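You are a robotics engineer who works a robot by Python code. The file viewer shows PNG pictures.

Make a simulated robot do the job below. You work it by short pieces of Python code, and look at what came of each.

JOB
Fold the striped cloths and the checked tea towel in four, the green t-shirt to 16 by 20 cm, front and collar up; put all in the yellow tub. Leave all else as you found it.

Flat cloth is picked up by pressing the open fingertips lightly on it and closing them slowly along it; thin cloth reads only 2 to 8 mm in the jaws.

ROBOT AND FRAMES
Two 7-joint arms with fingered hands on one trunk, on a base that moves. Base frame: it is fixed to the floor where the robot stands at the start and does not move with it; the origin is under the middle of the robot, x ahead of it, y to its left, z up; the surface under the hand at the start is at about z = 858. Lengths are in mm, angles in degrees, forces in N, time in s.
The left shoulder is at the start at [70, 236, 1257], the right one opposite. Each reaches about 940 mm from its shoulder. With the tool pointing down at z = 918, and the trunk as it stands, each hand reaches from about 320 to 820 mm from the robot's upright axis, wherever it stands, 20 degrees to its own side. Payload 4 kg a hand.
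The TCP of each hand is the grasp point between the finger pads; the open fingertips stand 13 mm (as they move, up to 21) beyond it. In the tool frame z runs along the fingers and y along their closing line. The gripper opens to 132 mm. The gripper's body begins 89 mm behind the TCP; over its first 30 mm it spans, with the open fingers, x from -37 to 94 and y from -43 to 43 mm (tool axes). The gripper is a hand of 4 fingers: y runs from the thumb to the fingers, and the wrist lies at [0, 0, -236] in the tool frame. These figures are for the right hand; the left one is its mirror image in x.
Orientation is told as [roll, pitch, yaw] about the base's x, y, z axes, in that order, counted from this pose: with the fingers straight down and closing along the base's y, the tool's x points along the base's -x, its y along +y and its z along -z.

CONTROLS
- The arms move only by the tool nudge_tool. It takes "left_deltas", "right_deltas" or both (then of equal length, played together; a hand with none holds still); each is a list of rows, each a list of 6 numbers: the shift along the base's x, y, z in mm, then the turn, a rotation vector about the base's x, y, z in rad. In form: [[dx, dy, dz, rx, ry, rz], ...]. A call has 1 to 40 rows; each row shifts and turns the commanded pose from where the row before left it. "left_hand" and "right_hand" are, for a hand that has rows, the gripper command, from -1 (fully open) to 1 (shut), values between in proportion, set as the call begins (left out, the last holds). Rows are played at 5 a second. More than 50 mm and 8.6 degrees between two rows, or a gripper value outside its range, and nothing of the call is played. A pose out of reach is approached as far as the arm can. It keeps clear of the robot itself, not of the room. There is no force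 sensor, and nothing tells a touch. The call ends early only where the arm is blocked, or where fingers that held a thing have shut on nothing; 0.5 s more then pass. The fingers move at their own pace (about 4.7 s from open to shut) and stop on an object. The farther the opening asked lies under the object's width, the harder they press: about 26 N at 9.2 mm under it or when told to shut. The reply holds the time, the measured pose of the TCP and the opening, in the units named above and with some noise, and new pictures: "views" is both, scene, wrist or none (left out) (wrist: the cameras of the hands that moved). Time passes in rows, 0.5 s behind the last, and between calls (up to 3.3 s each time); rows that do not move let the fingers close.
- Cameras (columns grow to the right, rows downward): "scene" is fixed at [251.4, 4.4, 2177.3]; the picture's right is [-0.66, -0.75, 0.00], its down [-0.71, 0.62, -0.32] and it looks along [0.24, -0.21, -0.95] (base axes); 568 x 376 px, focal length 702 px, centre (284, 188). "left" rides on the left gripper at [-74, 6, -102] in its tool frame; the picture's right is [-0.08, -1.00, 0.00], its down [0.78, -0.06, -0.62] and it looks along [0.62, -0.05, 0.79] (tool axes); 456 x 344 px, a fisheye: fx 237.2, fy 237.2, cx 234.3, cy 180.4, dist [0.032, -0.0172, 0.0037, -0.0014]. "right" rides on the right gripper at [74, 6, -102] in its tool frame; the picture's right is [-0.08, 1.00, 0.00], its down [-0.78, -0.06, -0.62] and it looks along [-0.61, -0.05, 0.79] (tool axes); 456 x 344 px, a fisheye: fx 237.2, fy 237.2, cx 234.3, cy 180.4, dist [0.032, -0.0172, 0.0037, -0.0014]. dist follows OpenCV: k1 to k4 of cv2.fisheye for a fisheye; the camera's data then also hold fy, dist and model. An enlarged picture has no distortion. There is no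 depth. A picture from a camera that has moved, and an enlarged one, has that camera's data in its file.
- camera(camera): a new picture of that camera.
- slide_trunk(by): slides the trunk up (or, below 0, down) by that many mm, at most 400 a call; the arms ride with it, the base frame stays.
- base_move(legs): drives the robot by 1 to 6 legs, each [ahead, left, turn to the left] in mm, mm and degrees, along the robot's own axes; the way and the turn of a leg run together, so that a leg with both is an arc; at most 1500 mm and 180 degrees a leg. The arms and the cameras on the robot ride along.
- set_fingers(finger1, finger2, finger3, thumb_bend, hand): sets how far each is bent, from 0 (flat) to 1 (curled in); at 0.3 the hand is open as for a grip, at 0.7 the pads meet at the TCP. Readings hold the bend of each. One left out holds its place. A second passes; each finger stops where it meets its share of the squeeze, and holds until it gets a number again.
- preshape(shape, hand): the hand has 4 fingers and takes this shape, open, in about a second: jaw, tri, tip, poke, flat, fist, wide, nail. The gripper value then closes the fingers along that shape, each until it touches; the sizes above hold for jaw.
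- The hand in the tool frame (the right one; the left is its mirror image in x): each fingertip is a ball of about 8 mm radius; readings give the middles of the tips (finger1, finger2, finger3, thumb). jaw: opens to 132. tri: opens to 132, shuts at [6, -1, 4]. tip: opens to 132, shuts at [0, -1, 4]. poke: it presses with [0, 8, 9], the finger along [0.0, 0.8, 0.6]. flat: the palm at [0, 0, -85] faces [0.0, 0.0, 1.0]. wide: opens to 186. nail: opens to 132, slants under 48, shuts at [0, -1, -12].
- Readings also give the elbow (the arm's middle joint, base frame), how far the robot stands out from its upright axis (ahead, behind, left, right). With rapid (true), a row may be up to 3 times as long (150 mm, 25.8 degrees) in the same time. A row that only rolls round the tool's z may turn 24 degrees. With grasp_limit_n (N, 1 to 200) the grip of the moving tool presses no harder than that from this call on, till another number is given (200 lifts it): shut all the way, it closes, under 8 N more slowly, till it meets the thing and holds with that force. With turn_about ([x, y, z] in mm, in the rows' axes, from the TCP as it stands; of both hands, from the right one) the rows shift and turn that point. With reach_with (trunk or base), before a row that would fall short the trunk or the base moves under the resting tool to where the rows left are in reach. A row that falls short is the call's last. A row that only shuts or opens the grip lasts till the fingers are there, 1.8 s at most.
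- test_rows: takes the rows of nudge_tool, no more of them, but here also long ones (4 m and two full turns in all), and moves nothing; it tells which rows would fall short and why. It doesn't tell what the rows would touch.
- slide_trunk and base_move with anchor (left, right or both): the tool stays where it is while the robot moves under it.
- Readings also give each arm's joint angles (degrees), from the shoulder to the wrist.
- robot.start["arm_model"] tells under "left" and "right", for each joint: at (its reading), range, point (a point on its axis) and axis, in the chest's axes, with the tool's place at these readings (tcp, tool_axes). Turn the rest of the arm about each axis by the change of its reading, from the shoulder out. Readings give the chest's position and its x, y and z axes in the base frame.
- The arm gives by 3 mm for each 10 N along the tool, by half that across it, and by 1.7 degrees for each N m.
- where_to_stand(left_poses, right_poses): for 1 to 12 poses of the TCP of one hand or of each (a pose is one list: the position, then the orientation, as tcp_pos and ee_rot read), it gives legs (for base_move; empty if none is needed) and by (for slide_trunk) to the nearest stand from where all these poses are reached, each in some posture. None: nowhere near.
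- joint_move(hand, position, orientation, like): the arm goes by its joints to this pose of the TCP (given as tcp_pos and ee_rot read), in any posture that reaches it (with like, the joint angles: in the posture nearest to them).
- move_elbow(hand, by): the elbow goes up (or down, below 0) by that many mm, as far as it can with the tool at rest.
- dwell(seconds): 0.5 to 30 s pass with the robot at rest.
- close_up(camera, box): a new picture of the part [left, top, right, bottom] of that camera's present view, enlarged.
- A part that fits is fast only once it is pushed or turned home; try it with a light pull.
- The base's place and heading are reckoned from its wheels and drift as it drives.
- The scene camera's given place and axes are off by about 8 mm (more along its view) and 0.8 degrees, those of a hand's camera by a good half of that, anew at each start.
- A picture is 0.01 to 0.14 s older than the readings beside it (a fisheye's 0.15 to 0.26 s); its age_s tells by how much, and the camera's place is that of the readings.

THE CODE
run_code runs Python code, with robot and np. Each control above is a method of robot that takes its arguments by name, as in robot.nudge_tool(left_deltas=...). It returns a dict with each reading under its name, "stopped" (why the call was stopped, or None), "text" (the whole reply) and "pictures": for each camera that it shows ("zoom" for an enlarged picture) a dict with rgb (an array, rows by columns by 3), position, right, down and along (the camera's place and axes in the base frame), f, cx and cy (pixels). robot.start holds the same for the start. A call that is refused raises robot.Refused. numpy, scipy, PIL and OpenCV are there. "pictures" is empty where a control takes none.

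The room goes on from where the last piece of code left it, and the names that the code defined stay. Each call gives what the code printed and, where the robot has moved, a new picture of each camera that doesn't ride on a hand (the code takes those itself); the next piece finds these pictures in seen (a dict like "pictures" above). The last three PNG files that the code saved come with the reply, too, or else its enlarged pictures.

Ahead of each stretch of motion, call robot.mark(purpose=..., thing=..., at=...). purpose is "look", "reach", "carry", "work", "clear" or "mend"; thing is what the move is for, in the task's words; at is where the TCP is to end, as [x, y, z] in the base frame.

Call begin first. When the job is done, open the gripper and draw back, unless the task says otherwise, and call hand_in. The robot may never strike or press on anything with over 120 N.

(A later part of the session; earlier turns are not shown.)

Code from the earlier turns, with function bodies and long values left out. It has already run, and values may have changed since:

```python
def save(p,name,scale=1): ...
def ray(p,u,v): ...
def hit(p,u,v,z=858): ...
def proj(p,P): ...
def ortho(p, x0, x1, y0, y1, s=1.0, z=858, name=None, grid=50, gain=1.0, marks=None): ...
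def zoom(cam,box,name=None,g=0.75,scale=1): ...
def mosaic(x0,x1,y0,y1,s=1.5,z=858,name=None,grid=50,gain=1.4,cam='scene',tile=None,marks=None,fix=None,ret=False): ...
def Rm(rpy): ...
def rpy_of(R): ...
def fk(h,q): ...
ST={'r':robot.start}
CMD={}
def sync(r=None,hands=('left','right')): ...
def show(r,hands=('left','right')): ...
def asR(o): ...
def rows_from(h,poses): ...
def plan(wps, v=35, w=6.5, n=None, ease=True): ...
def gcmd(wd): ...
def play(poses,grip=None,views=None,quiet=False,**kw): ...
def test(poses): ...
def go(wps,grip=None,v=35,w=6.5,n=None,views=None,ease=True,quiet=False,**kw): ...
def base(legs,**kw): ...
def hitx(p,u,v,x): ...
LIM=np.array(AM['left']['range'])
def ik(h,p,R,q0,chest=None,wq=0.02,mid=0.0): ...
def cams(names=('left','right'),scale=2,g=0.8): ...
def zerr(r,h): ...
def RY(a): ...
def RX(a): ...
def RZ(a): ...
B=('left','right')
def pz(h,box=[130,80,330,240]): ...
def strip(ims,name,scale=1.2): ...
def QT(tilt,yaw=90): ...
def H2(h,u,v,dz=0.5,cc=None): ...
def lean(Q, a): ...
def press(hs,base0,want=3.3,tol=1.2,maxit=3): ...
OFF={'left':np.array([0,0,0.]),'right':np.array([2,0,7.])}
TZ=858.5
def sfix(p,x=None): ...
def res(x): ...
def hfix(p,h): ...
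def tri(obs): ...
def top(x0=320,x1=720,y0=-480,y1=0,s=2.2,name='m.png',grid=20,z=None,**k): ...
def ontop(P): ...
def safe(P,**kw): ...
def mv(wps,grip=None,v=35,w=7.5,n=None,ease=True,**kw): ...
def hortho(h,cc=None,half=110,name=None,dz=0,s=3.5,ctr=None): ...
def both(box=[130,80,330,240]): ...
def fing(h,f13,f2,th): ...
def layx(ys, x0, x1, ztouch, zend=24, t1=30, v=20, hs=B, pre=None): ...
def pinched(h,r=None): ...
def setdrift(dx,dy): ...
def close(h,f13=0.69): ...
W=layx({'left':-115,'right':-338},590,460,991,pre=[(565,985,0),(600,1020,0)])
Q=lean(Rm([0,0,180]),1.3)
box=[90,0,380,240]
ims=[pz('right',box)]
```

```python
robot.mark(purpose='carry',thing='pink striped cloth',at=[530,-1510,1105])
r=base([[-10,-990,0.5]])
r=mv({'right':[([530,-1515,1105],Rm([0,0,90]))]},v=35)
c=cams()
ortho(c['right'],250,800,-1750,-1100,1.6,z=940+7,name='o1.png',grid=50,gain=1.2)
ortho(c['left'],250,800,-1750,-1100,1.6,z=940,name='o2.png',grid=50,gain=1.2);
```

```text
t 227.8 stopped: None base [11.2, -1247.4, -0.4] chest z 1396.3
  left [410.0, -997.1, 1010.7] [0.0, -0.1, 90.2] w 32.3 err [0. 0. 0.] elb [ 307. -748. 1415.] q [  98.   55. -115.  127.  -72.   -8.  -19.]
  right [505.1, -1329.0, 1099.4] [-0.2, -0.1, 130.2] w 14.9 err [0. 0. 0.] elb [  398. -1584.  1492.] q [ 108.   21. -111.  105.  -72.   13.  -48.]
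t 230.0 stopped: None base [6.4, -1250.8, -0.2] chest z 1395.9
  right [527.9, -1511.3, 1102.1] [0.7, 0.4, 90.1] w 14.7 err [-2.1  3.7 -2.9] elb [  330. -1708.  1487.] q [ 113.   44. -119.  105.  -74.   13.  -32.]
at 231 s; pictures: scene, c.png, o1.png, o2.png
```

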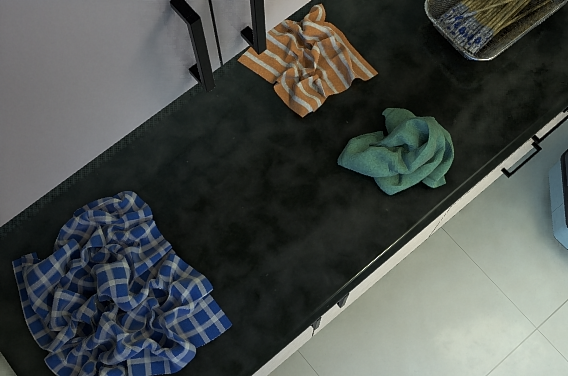

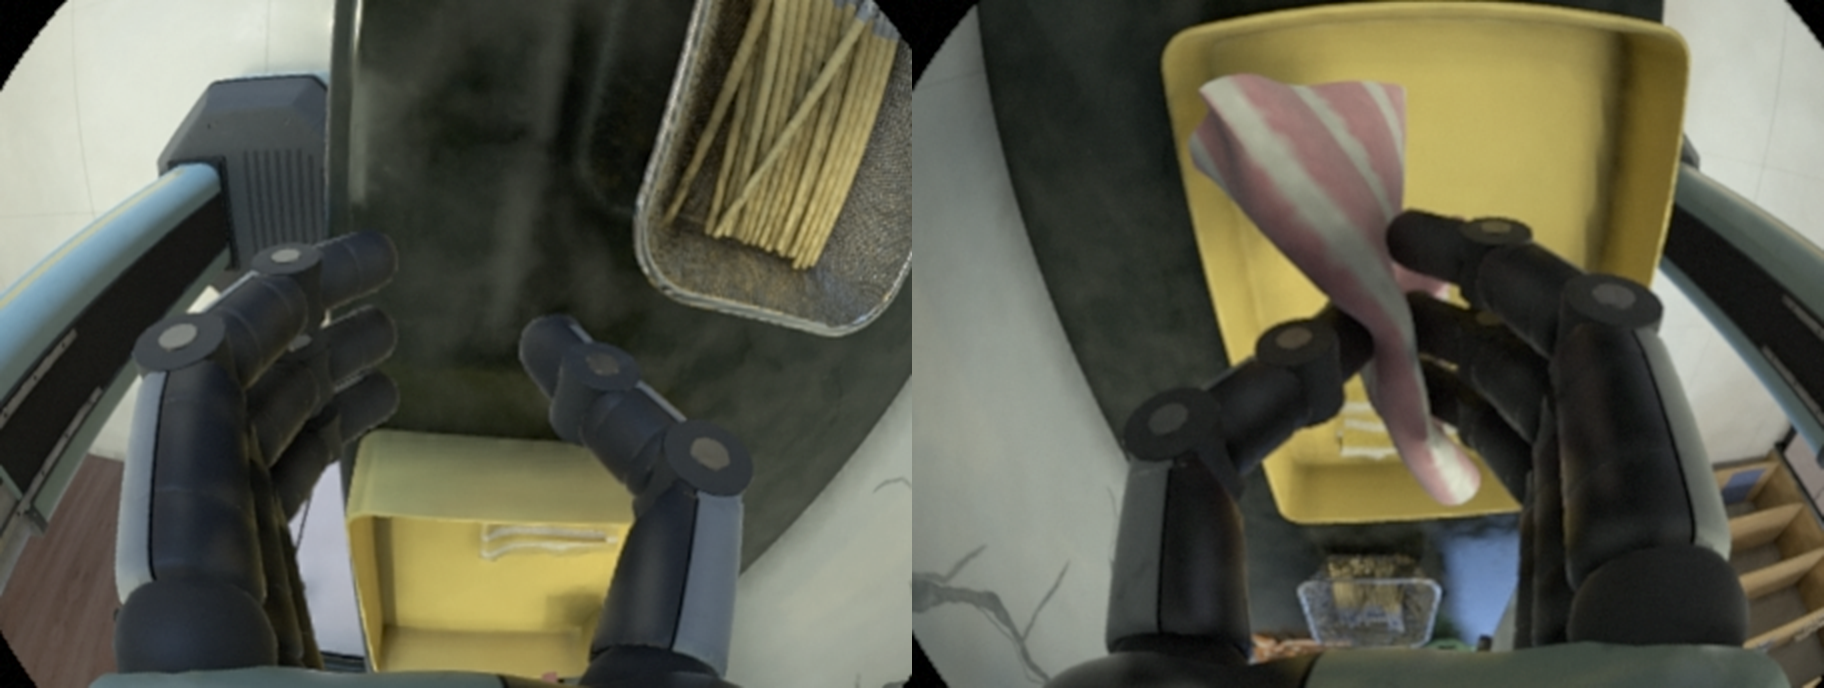

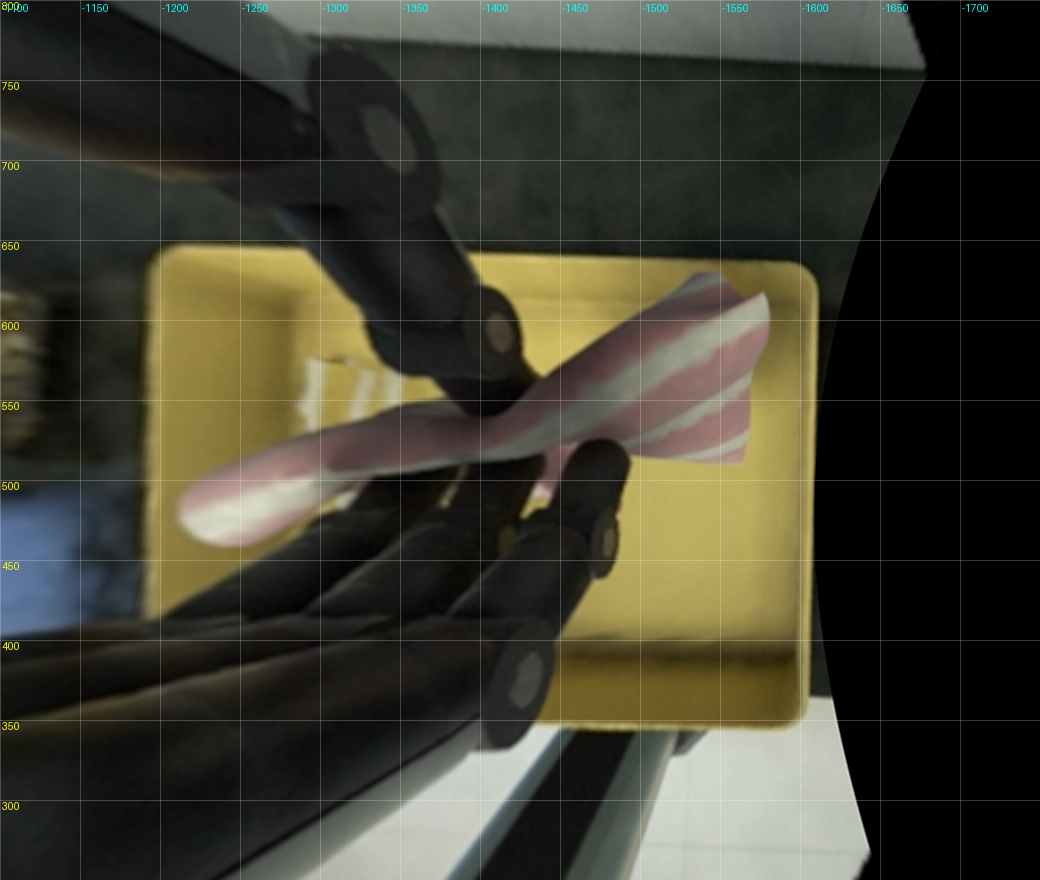

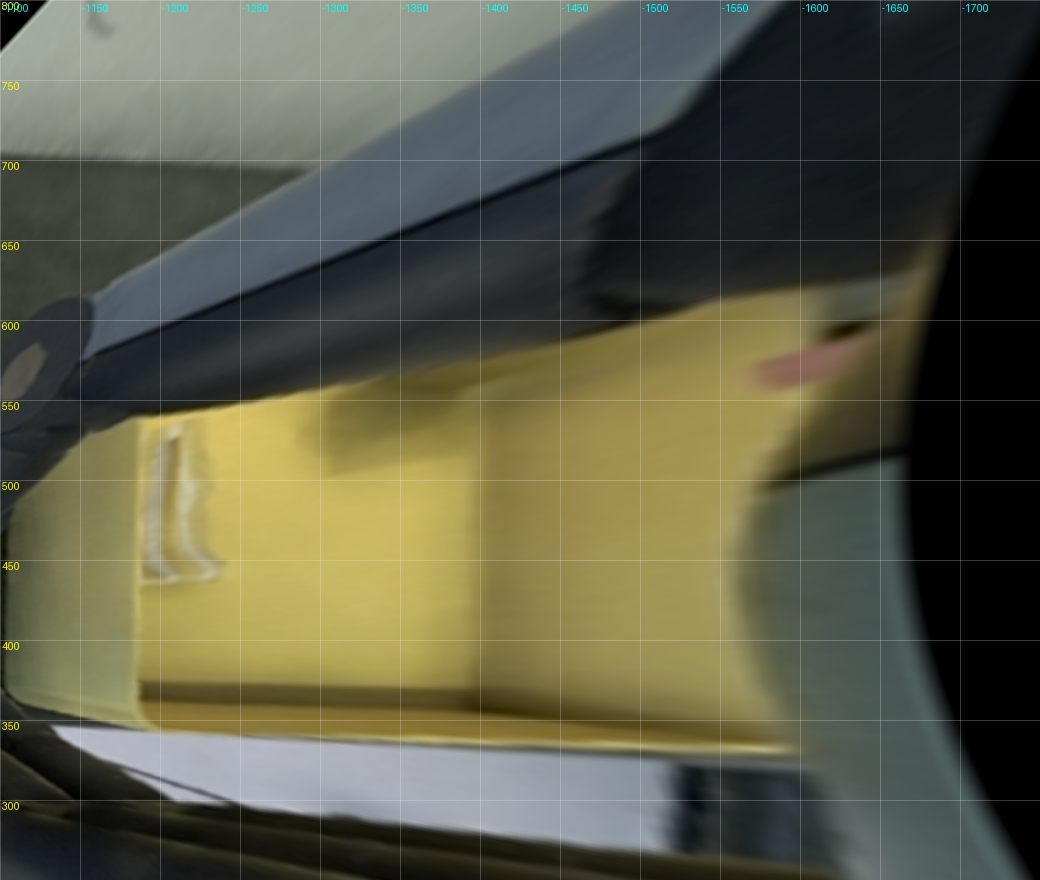

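```python
c=cams()
zr=zoom('right',[110,10,340,270],'z1.png',scale=2)
zl=zoom('left',[220,290,320,344],'z2.png',scale=1.5)
```

```text
at 231 s; pictures: c.png, z1.png, z2.png
```

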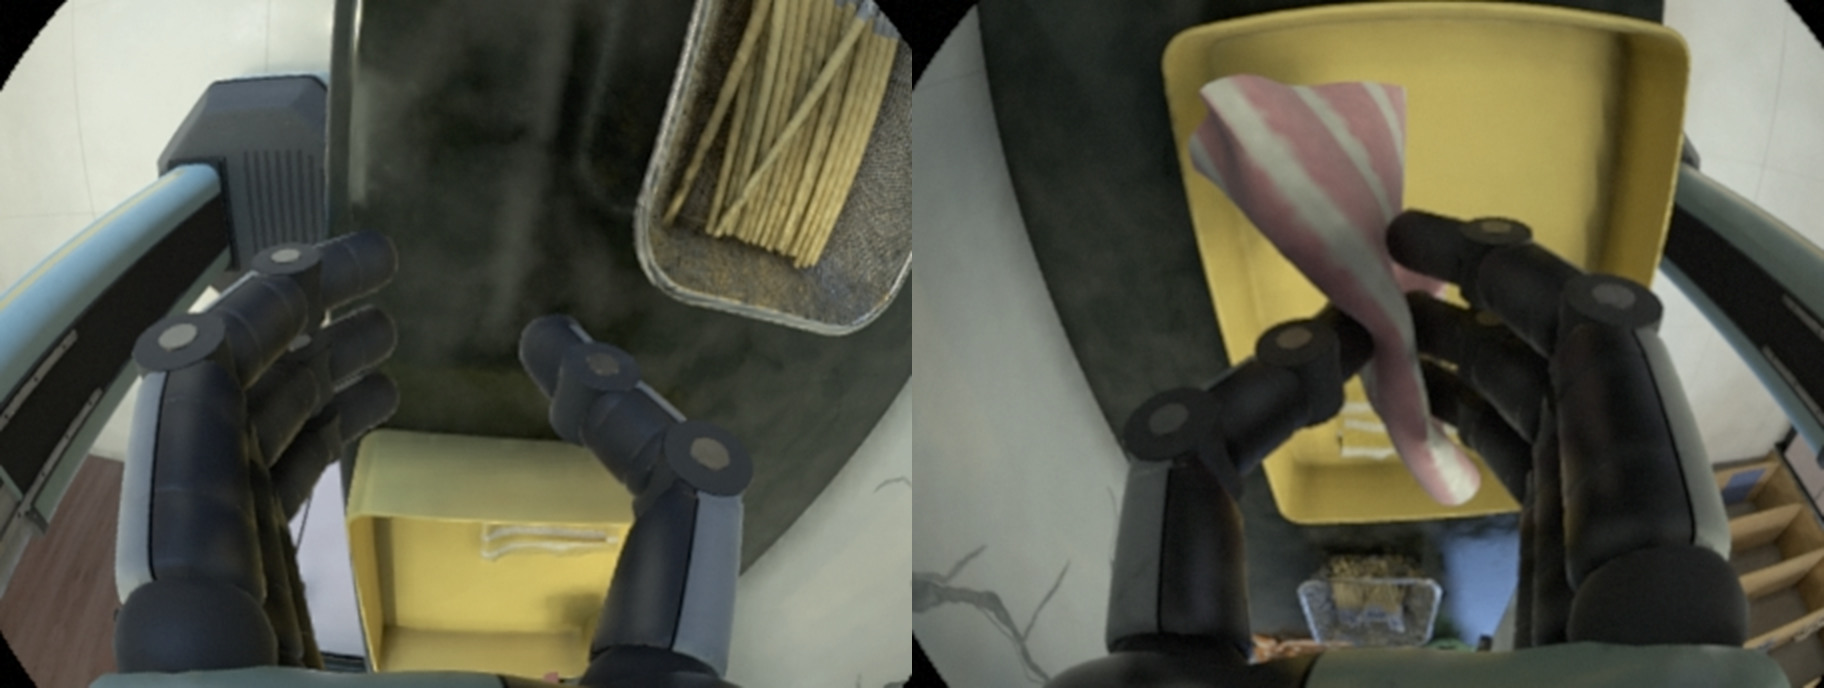

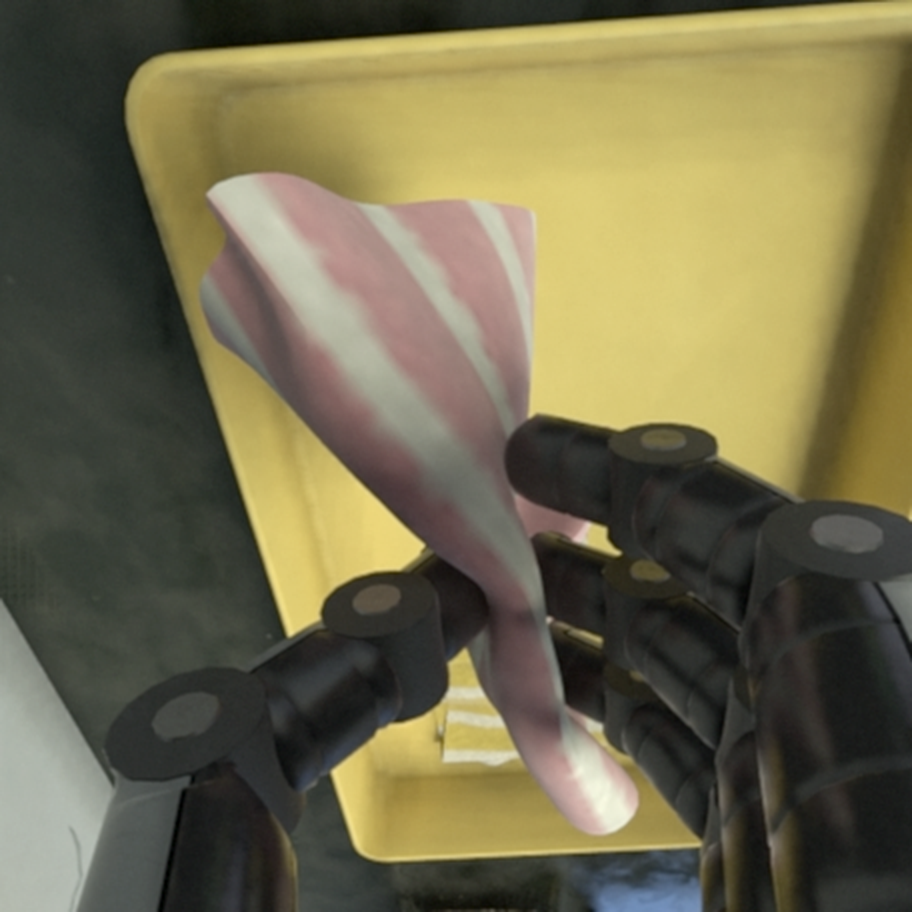

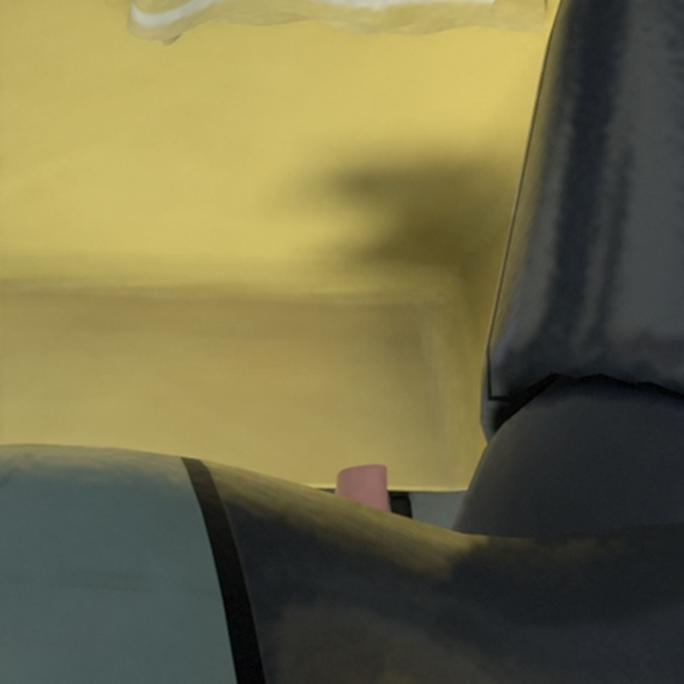

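```python
zt_=ST['r']['right_tcp_pos'][2]
a=hit(zr,215/2,190/2,zt_+18); b=hit(zr,612/2,825/2,zt_+18); e=hit(zr,535/2,210/2,zt_-35)
print(a,b,e,np.degrees(np.arctan2(a[0]-b[0],b[1]-a[1])))
sync(ST['r'],('right',))
yaw=74
def QY(t,yaw): return RY(-t)@Rm([0,0,yaw])
robot.mark(purpose='carry',thing='pink striped cloth',at=[480,-1520,896])
y=-1517
W={'right':[([570,y,1085],QY(3,80)),([592,y,1035],QY(8,yaw)),([606,y,1003],QY(10,yaw)),([580,y,977],QY(15,yaw)),([530,y,932],QY(24,yaw)),([482,y,896],QY(30,yaw))]}
r=mv(W,v=20)
box=[60,0,400,260]
ims=[pz('right',box)]; strip(ims,'s.png',2)
c=cams()
```

```text
[  553.13342287 -1582.19038954  1120.1       ] [  506.85255589 -1464.55532851  1120.1       ] [  515.8472585  -1572.97833794  1067.1       ] 21.47604022354511
t 234.8 stopped: None base [6.4, -1251.1, -0.2] chest z 1395.6
  right [482.3, -1519.5, 899.3] [-29.6, -8.3, 76.2] w 14.7 err [ 0.3 -2.5  3.3] elb [  264. -1773.  1334.] q [  77.   60. -123.  120.  -24.  -48.  -39.]
at 235 s; pictures: scene, s.png, c.png
```

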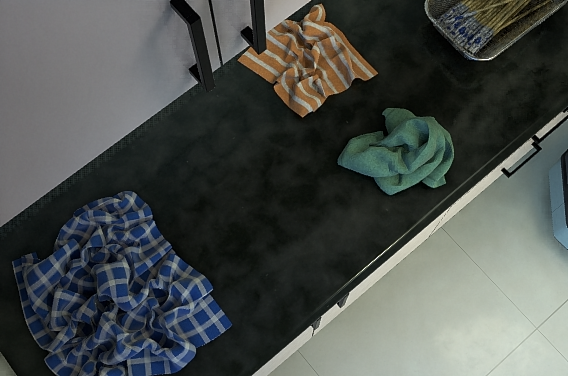

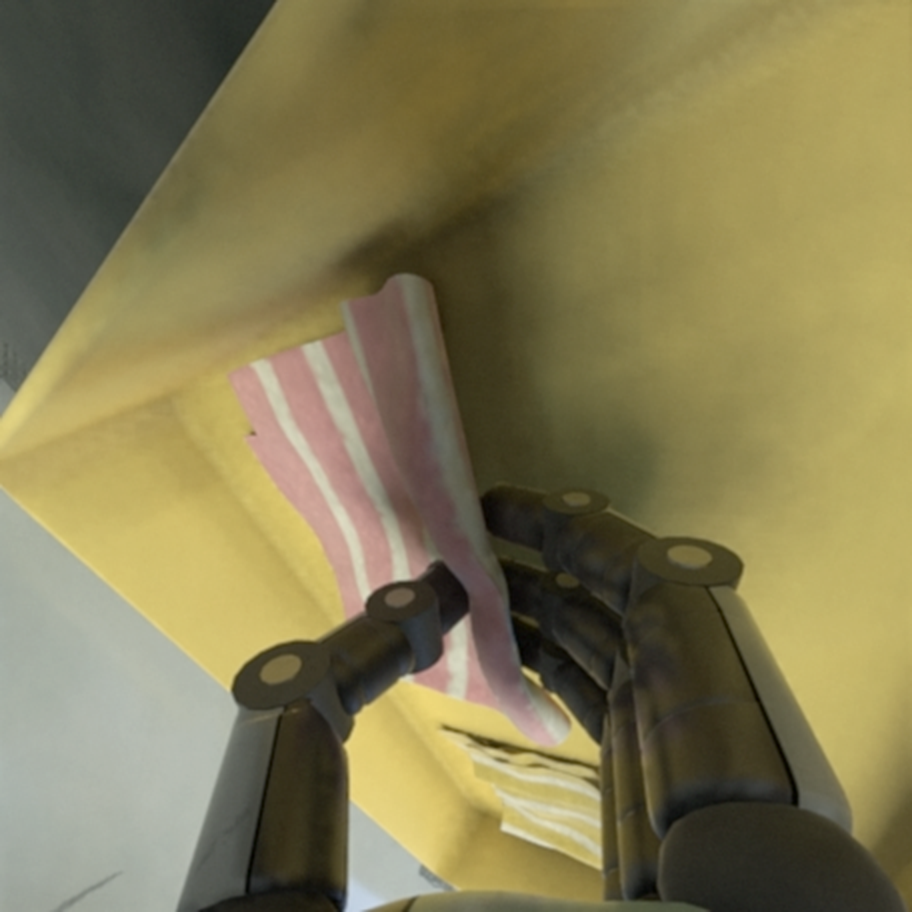

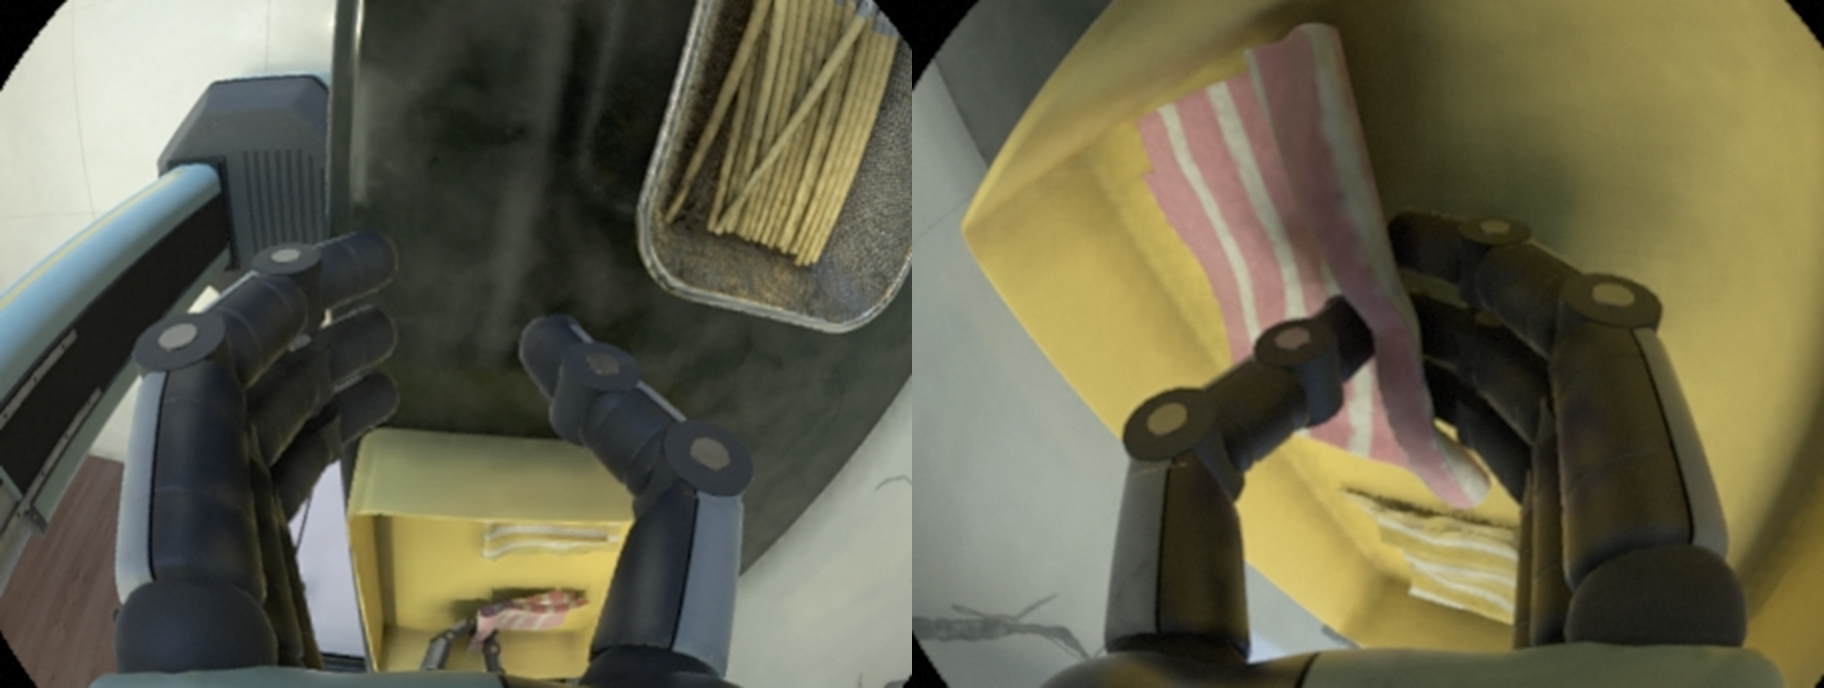

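```python
robot.mark(purpose='clear',thing='pink striped cloth',at=[490,-1530,1040])
r=mv({'right':[(CMD['right'][0]+[-4,0,-2],None)]},grip={'right':40},n=3)
r=mv({'right':[(CMD['right'][0]+[-22,0,0],QY(22,80)),([462,-1520,965],QT(8)),([490,-1530,1040],QT(0))]},v=22)
c=cams()
zr=zoom('right',[85,20,300,220],'z1.png',scale=2,g=1.0)
ortho(c['right'],330,660,-1650,-1330,3,z=TZ+7+10,name='o2.png',grid=20,gain=1.0);
```

```text
t 236.3 stopped: None base [6.4, -1251.1, -0.2] chest z 1395.7
  right [479.0, -1518.9, 896.9] [-29.6, -8.3, 76.3] w 37.8 err [ 1.  -1.9  2.9] elb [  263. -1773.  1333.] q [  76.   60. -124.  120.  -23.  -48.  -40.]
t 238.7 stopped: None base [6.4, -1251.1, -0.2] chest z 1395.9
  right [491.5, -1531.7, 1043.6] [-0.7, -0.1, 89.8] w 38.2 err [ 1.5 -1.7  3.6] elb [  309. -1743.  1431.] q [ 101.   52. -112.  112.  -75.    1.  -32.]
at 239 s; pictures: scene, c.png, z1.png, o2.png
```

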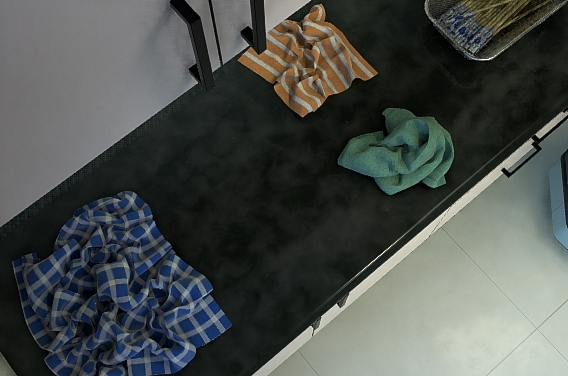

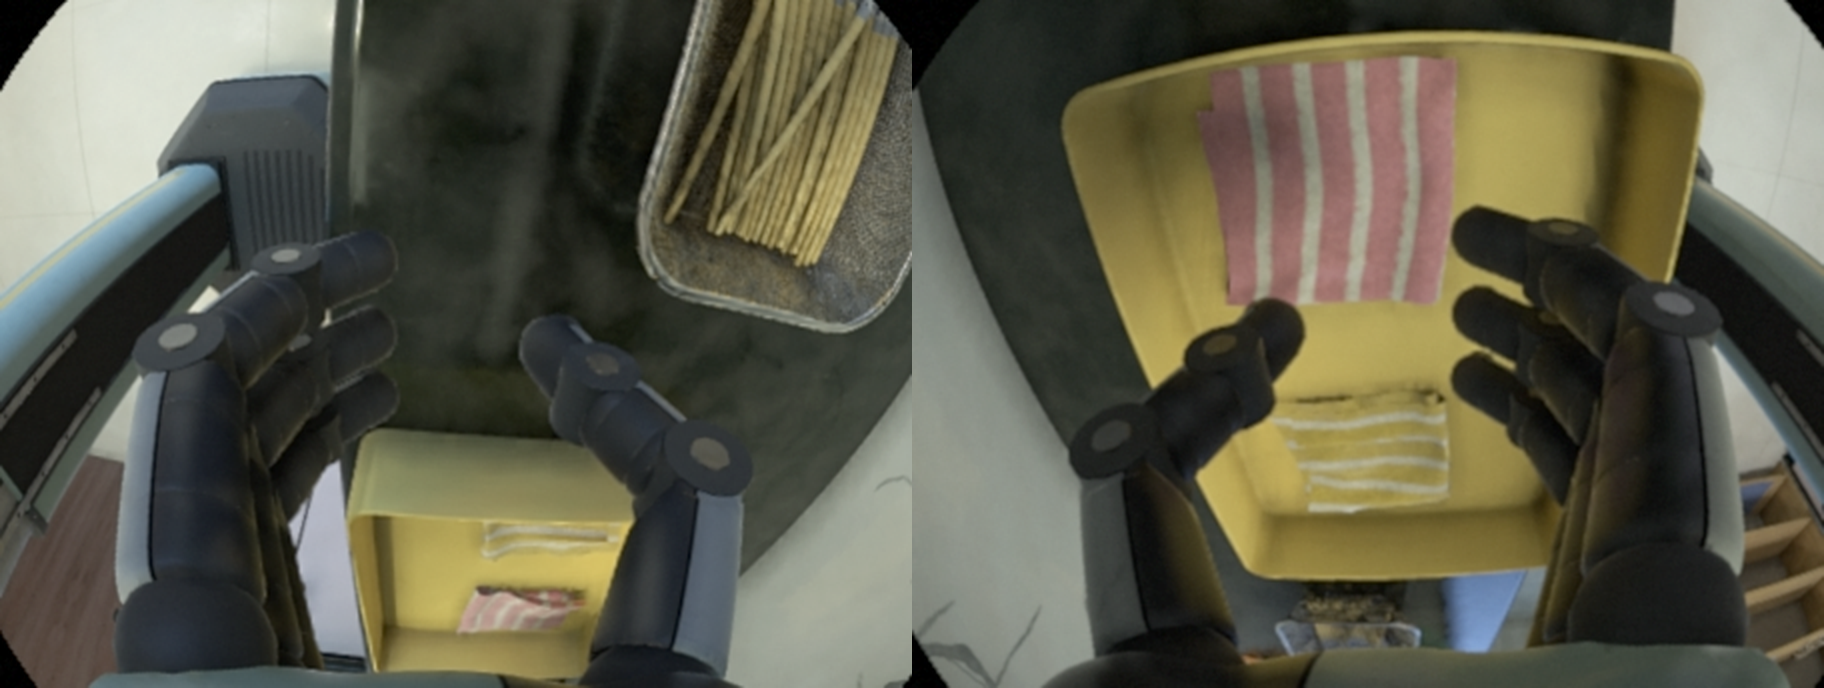

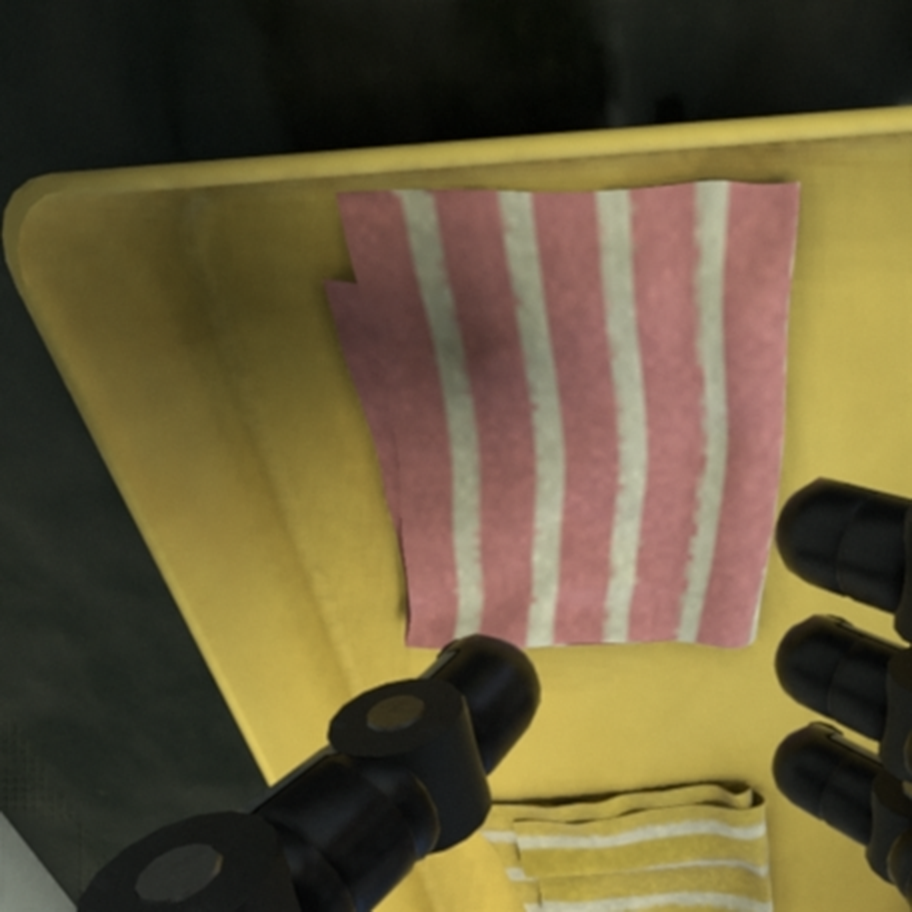

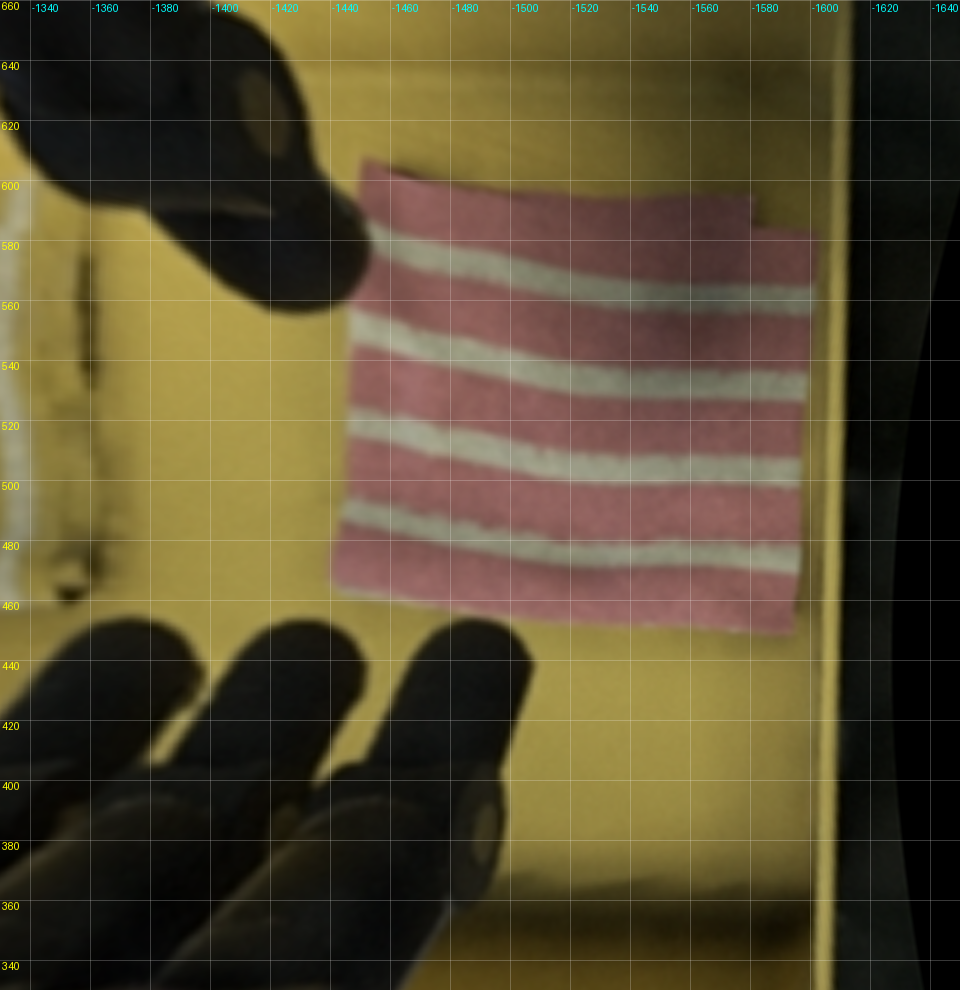

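```python
def base(legs,settle=True,**kw):
    r0=ST['r']; b0=np.array(r0['robot x, y, heading'])
    r=robot.base_move(legs=legs,**kw); ST['r']=r; sync(r); show(r); return r
robot.mark(purpose='reach',thing='orange striped cloth',at=[705,-445,920])
r=base([[20,815,0.3]])
for tz in (1396,1330):
  for h,p in (('left',[708,-450,875]),('right',[682,-605,882])):
    q,e,el=ik(h,np.array(p),QT(14),[80,0,-120,45,-52,0,-40],np.array(r['chest position'])*[1,1,0]+[0,0,tz],wq=0.003,mid=3); print(tz,h,np.round(q),round(e,1))
```

```text
t 243.3 stopped: None base [41.8, -439.9, -0.6] chest z 1396.0
  left [441.2, -187.8, 1010.6] [0.0, 0.0, 89.9] w 32.3 err [0. 0. 0.] elb [ 339.   62. 1415.] q [  98.   55. -115.  127.  -72.   -7.  -19.]
  right [519.8, -724.3, 1042.7] [-0.7, -0.3, 89.6] w 38.2 err [0. 0. 0.] elb [ 336. -934. 1430.] q [ 101.   52. -112.  112.  -75.    1.  -32.]
1396 left [ 59.  -5. -62.  34. -58. -45. -77.] 0.1
1396 right [ 70.  25. -95.  68. -59. -20. -51.] 0.0
1330 left [ 78.  -3. -99.  46. -66. -13. -42.] 0.0
1330 right [  83.   27. -105.   77.  -62.  -13.  -40.] 0.0
at 243 s; pictures: scene
```

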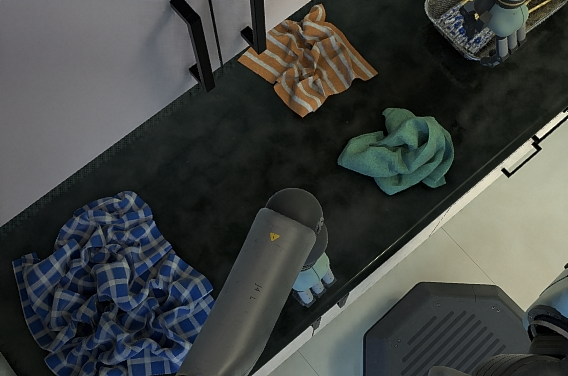

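```python
c=cams()
top(340,900,-800,320,1.2,'top.png')
print(OFF)
```

```text
{'left': array([ -2., -16.,   0.]), 'right': array([  0., -16.,   7.])}
at 243 s; pictures: c.png, top.png
```

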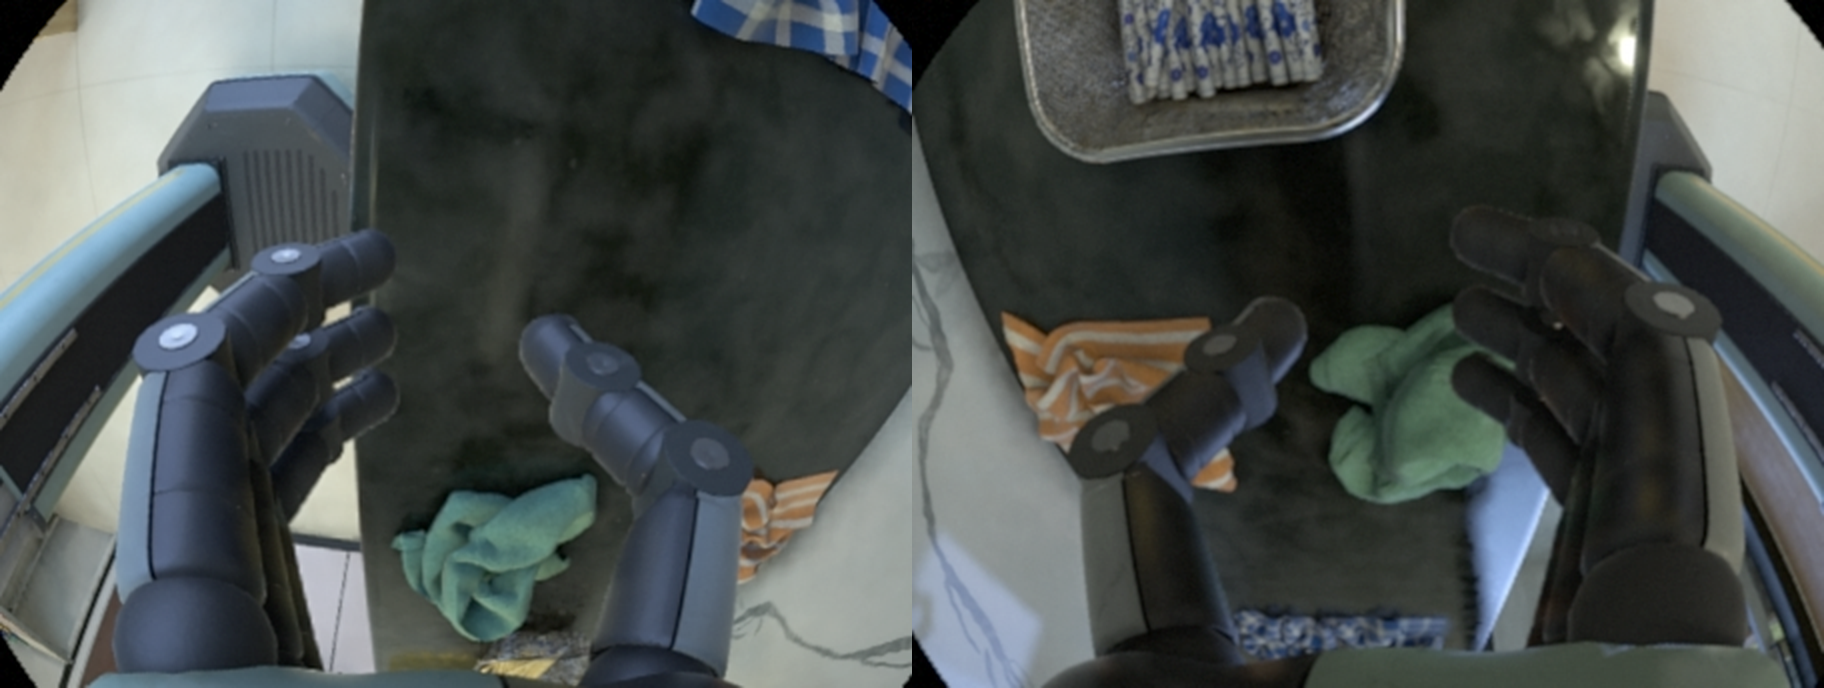

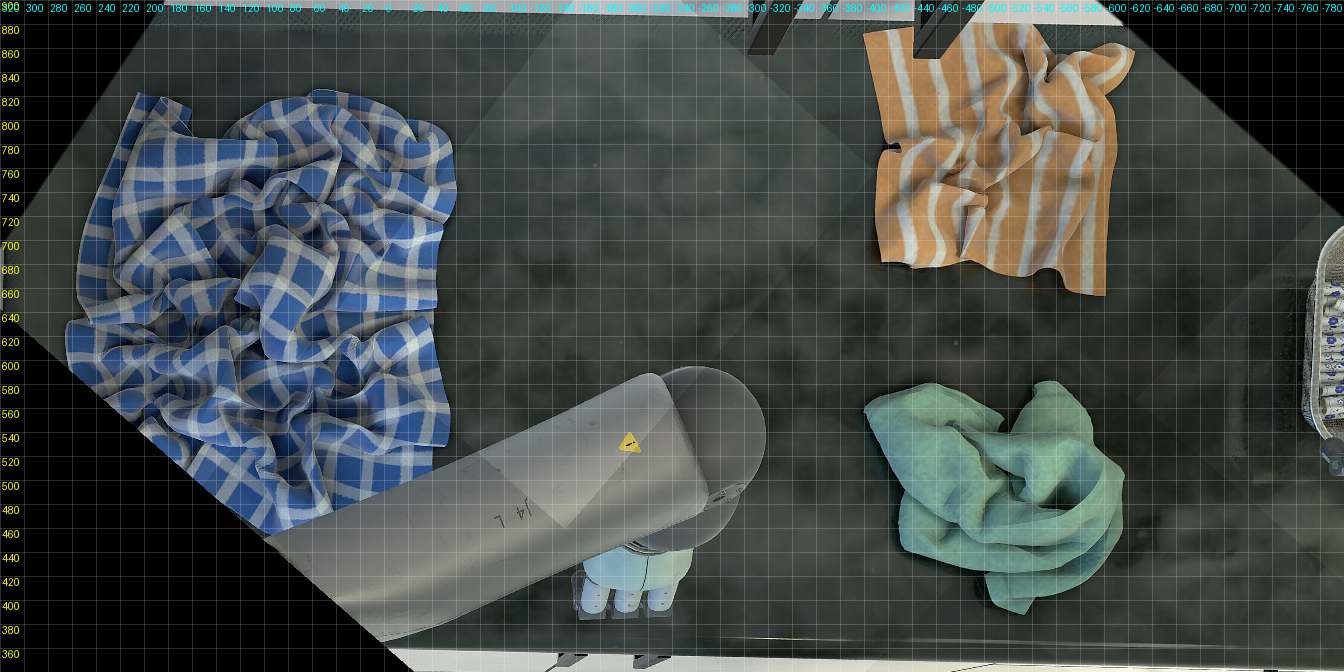

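```python
print('right far corner',H2('right',1003,313), 'right near', H2('right',1209,318),'near-left',H2('right',1236,490))
print('left: far-left corner',H2('left',838,470),'towel',H2('left',691,15),H2('left',857,55))
q=dict(c['right'])
ortho(q,560,900,-720,-340,2.5,z=TZ+7,name='o1.png',grid=20,gain=1.3)
top(560,900,-720,-340,2.5,'m.png')
print(ST['r']['text'])
```

```text
right far corner [ 857.5 -656.9  866. ] right near [ 656.1 -628.2  866. ] near-left [ 697.4 -420.7  866. ]
left: far-left corner [ 871.4 -434.4  859. ] towel [546.5 -79.  859. ] [663.2 -63.5 859. ]
time: 243.3
left_tcp_pos: [441.2, -187.8, 1010.6]
left_ee_rot: [0.0, 0.0, 89.9]
left_width: 32.3
left_shape: jaw
left_bend: [0.6, 0.6, 0.6, 0.6]
left_fingertips: [[-23.2, 25.0, 4.3], [-0.4, 25.1, 4.3], [22.6, 24.9, 4.0], [0.1, -27.2, 4.3]]
left_joint angles: [98.2, 55.0, -115.3, 127.1, -72.2, -7.4, -19.4]
left_elbow: [339.0, 62.1, 1415.1]
right_tcp_pos: [519.8, -724.3, 1042.7]
right_ee_rot: [-0.7, -0.3, 89.6]
right_width: 38.2
right_shape: jaw
right_bend: [0.58, 0.58, 0.58, 0.58]
right_fingertips: [[23.3, 28.2, 6.1], [0.2, 27.3, 6.2], [-23.4, 27.7, 4.6], [-0.1, -30.5, 4.0]]
right_joint angles: [101.2, 52.2, -112.1, 111.6, -74.6, 0.9, -32.2]
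right_elbow: [336.1, -934.0, 1429.8]
trunk travel left (down, up): [-875.0, 65.0]
robot x, y, heading: [41.8, -439.9, -0.6]
stands out: [550.0, 290.0, 580.0, 570.0]
chest position: [44.7, -439.1, 1396.0]
chest axes: [[0.9999, -0.0142, -0.0033], [0.0142, 0.9999, 0.0014], [0.0033, -0.0014, 1.0]]
at 243 s; pictures: o1.png, m.png
```

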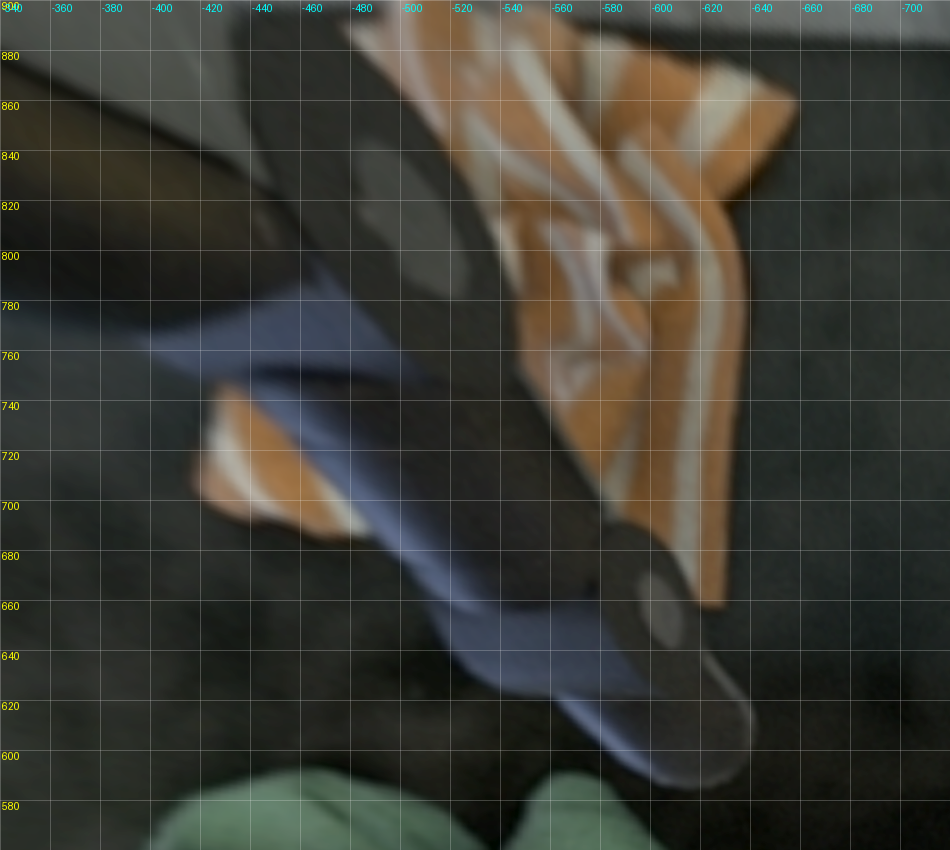

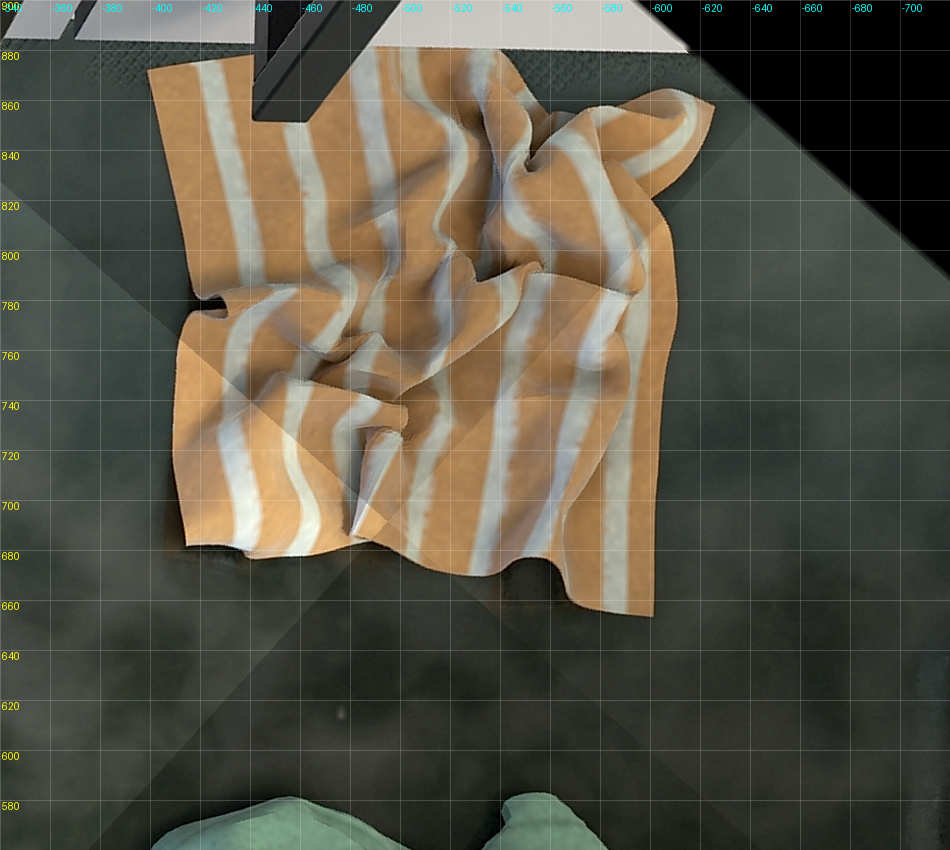

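```python
setdrift(0,-27)
top(640,890,-640,-385,4.2,'m.png',grid=0)
r=ST['r']
for by,cz in [(-440,1396),(-440,1330),(-380,1330),(-330,1330),(-330,1290)]:
    print('base y',by,'chest',cz)
    for h,pts in {'left':[(710,-457),(690,-262),(675,-162),(620,-127),(450,-127)],'right':[(684,-612),(690,-507),(675,-407),(620,-372),(450,-372)]}.items():
        q=r[h+'_joint angles']
        for p in pts:
            q,e,el=ik(h,np.array([p[0],p[1],875]),QT(14),q,chest=[44.7,by,cz])
            print('  ',h,p,np.round(q),round(e,1),np.round(el))
print(LIM)
```

```text
base y -440 chest 1396
   left (710, -457) [  78.  -13. -130.   37.  -50.    9.  -28.] 0.1 [ 434. -302. 1310.]
   left (690, -262) [  87.   17. -133.   70.  -40.   -1.  -31.] 0.0 [ 448. -121. 1360.]
   left (675, -162) [  90.   29. -137.   76.  -35.   -1.  -38.] 0.0 [ 425.  -52. 1373.]
   left (620, -127) [  93.   38. -140.   88.  -33.   -7.  -40.] 0.0 [ 397.   -4. 1387.]
   left (450, -127) [  95.   54. -147.  118.  -31.  -30.  -40.] 0.0 [ 332.   68. 1391.]
   right (684, -612) [  80.   22. -117.   70.  -49.   -9.  -40.] 0.0 [ 436. -779. 1329.]
   right (690, -507) [  78.    8. -115.   59.  -53.   -8.  -36.] 0.0 [ 449. -692. 1315.]
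   right (675, -407) [  76.   -7. -114.   47.  -57.   -7.  -32.] 0.0 [ 439. -604. 1302.]
   right (620, -372) [  76.   -7. -113.   58.  -59.  -14.  -23.] 0.0 [ 439. -604. 1302.]
   right (450, -372) [  74.   -3. -113.   92.  -69.  -31.    6.] 0.0 [ 439. -626. 1290.]
base y -440 chest 1330
   left (710, -457) [  86.   -7. -121.   49.  -57.    4.  -28.] 0.0 [ 450. -272. 1290.]
   left (690, -262) [  92.   23. -124.   77.  -50.   -3.  -33.] 0.0 [ 442.  -92. 1325.]
   left (675, -162) [  95.   35. -128.   83.  -46.   -3.  -41.] 0.0 [ 410.  -22. 1335.]
   left (620, -127) [  97.   45. -131.   95.  -45.   -8.  -42.] 0.0 [ 373.   27. 1343.]
   left (450, -127) [ 100.   63. -137.  126.  -47.  -29.  -37.] 0.0 [ 289.   97. 1338.]
   right (684, -612) [  87.   26. -115.   78.  -56.   -8.  -37.] 0.0 [ 435. -798. 1302.]
   right (690, -507) [  85.   11. -113.   68.  -59.   -8.  -31.] 0.0 [ 455. -711. 1291.]
   right (675, -407) [  83.   -3. -111.   58.  -62.   -7.  -27.] 0.0 [ 453. -625. 1281.]
   right (620, -372) [  83.   -4. -110.   67.  -65.  -12.  -17.] 0.0 [ 451. -619. 1280.]
   right (450, -372) [  82.   -3. -110.  100.  -75.  -25.   14.] 0.0 [ 452. -627. 1273.]
base y -380 chest 1330
   left (710, -457) [  85.  -21. -135.   35.  -52.   18.  -21.] 0.1 [ 425. -287. 1282.]
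   left (690, -262) [  97.   11. -136.   76.  -43.    3.  -20.] 0.0 [ 457. -100. 1350.]
   left (675, -162) [ 100.   23. -140.   84.  -38.    1.  -27.] 0.0 [ 437.  -24. 1366.]
   left (620, -127) [ 104.   32. -143.   97.  -37.   -6.  -27.] 0.0 [ 414.   23. 1380.]
   left (450, -127) [ 106.   43. -147.  128.  -40.  -29.  -20.] 0.0 [ 373.   83. 1378.]
   right (684, -612) [  88.   33. -116.   79.  -54.   -7.  -43.] 0.0 [ 418. -777. 1307.]
   right (690, -507) [  86.   19. -113.   73.  -57.   -8.  -35.] 0.0 [ 447. -701. 1297.]
   right (675, -407) [  84.    7. -111.   68.  -61.   -9.  -28.] 0.0 [ 457. -625. 1287.]
   right (620, -372) [  84.    6. -110.   77.  -64.  -15.  -18.] 0.0 [ 457. -618. 1285.]
   right (450, -372) [  83.    7. -112.  109.  -74.  -27.   13.] 0.0 [ 455. -624. 1278.]
base y -330 chest 1330
   left (710, -457) [  63.  -23.  -41.   18.  -40.  -62. -100.] 0.1 [ 399. -247. 1210.]
   left (690, -262) [ 48.   4. -32.  59. -81. -70. -73.] 0.0 [ 386.  -85. 1116.]
   left (675, -162) [  33.   -2.    5.   71.  -84.  -94. -100.] 0.0 [ 327. -104. 1057.]
   left (620, -127) [  23.  -14.   24.   89.  -83. -107. -120.] 0.0 [ 273. -164. 1030.]
   left (450, -127) [  -8.  -23.   20.  127.  -60. -104. -149.] 0.0 [  94. -219. 1005.]
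   right (684, -612) [  88.   38. -117.   79.  -52.   -5.  -48.] 0.0 [ 402. -754. 1310.]
   right (690, -507) [  87.   26. -114.   76.  -56.   -8.  -39.] 0.0 [ 435. -688. 1301.]
   right (675, -407) [  85.   14. -112.   73.  -60.  -10.  -30.] 0.0 [ 453. -620. 1292.]
   right (620, -372) [  85.   13. -111.   84.  -63.  -16.  -20.] 0.0 [ 453. -615. 1291.]
   right (450, -372) [  84.   15. -114.  116.  -72.  -30.   10.] 0.0 [ 451. -625. 1284.]
base y -330 chest 1290
   left (710, -457) [  84.  -23. -117.   30.  -63.    7.  -31.] 15.2 [ 417. -254. 1247.]
   left (690, -262) [  92.   11. -116.   72.  -60.   -3.  -27.] 0.0 [ 458.  -54. 1287.]
   left (675, -162) [  94.   26. -118.   84.  -57.   -6.  -31.] 0.0 [ 436.   34. 1299.]
   left (620, -127) [  96.   35. -119.   99.  -57.  -11.  -29.] 0.0 [ 410.   87. 1305.]
   left (450, -127) [  97.   44. -124.  131.  -62.  -28.   -8.] 0.0 [ 380.  129. 1305.]
   right (684, -612) [  92.   40. -116.   82.  -56.   -4.  -47.] 0.0 [ 397. -763. 1291.]
   right (690, -507) [  91.   27. -113.   80.  -59.   -6.  -37.] 0.0 [ 433. -696. 1284.]
   right (675, -407) [  89.   15. -111.   77.  -63.   -8.  -28.] 0.0 [ 453. -627. 1277.]
   right (620, -372) [  89.   14. -109.   88.  -66.  -13.  -17.] 0.0 [ 455. -621. 1277.]
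   right (450, -372) [  89.   15. -111.  120.  -75.  -25.   14.] 0.0 [ 454. -625. 1276.]
[[ -66.  170.]
 [ -23.  147.]
 [-147.  147.]
 [   2.  144.]
 [ -84.   84.]
 [-115.  115.]
 [-172.  172.]]
at 243 s; pictures: m.png
```

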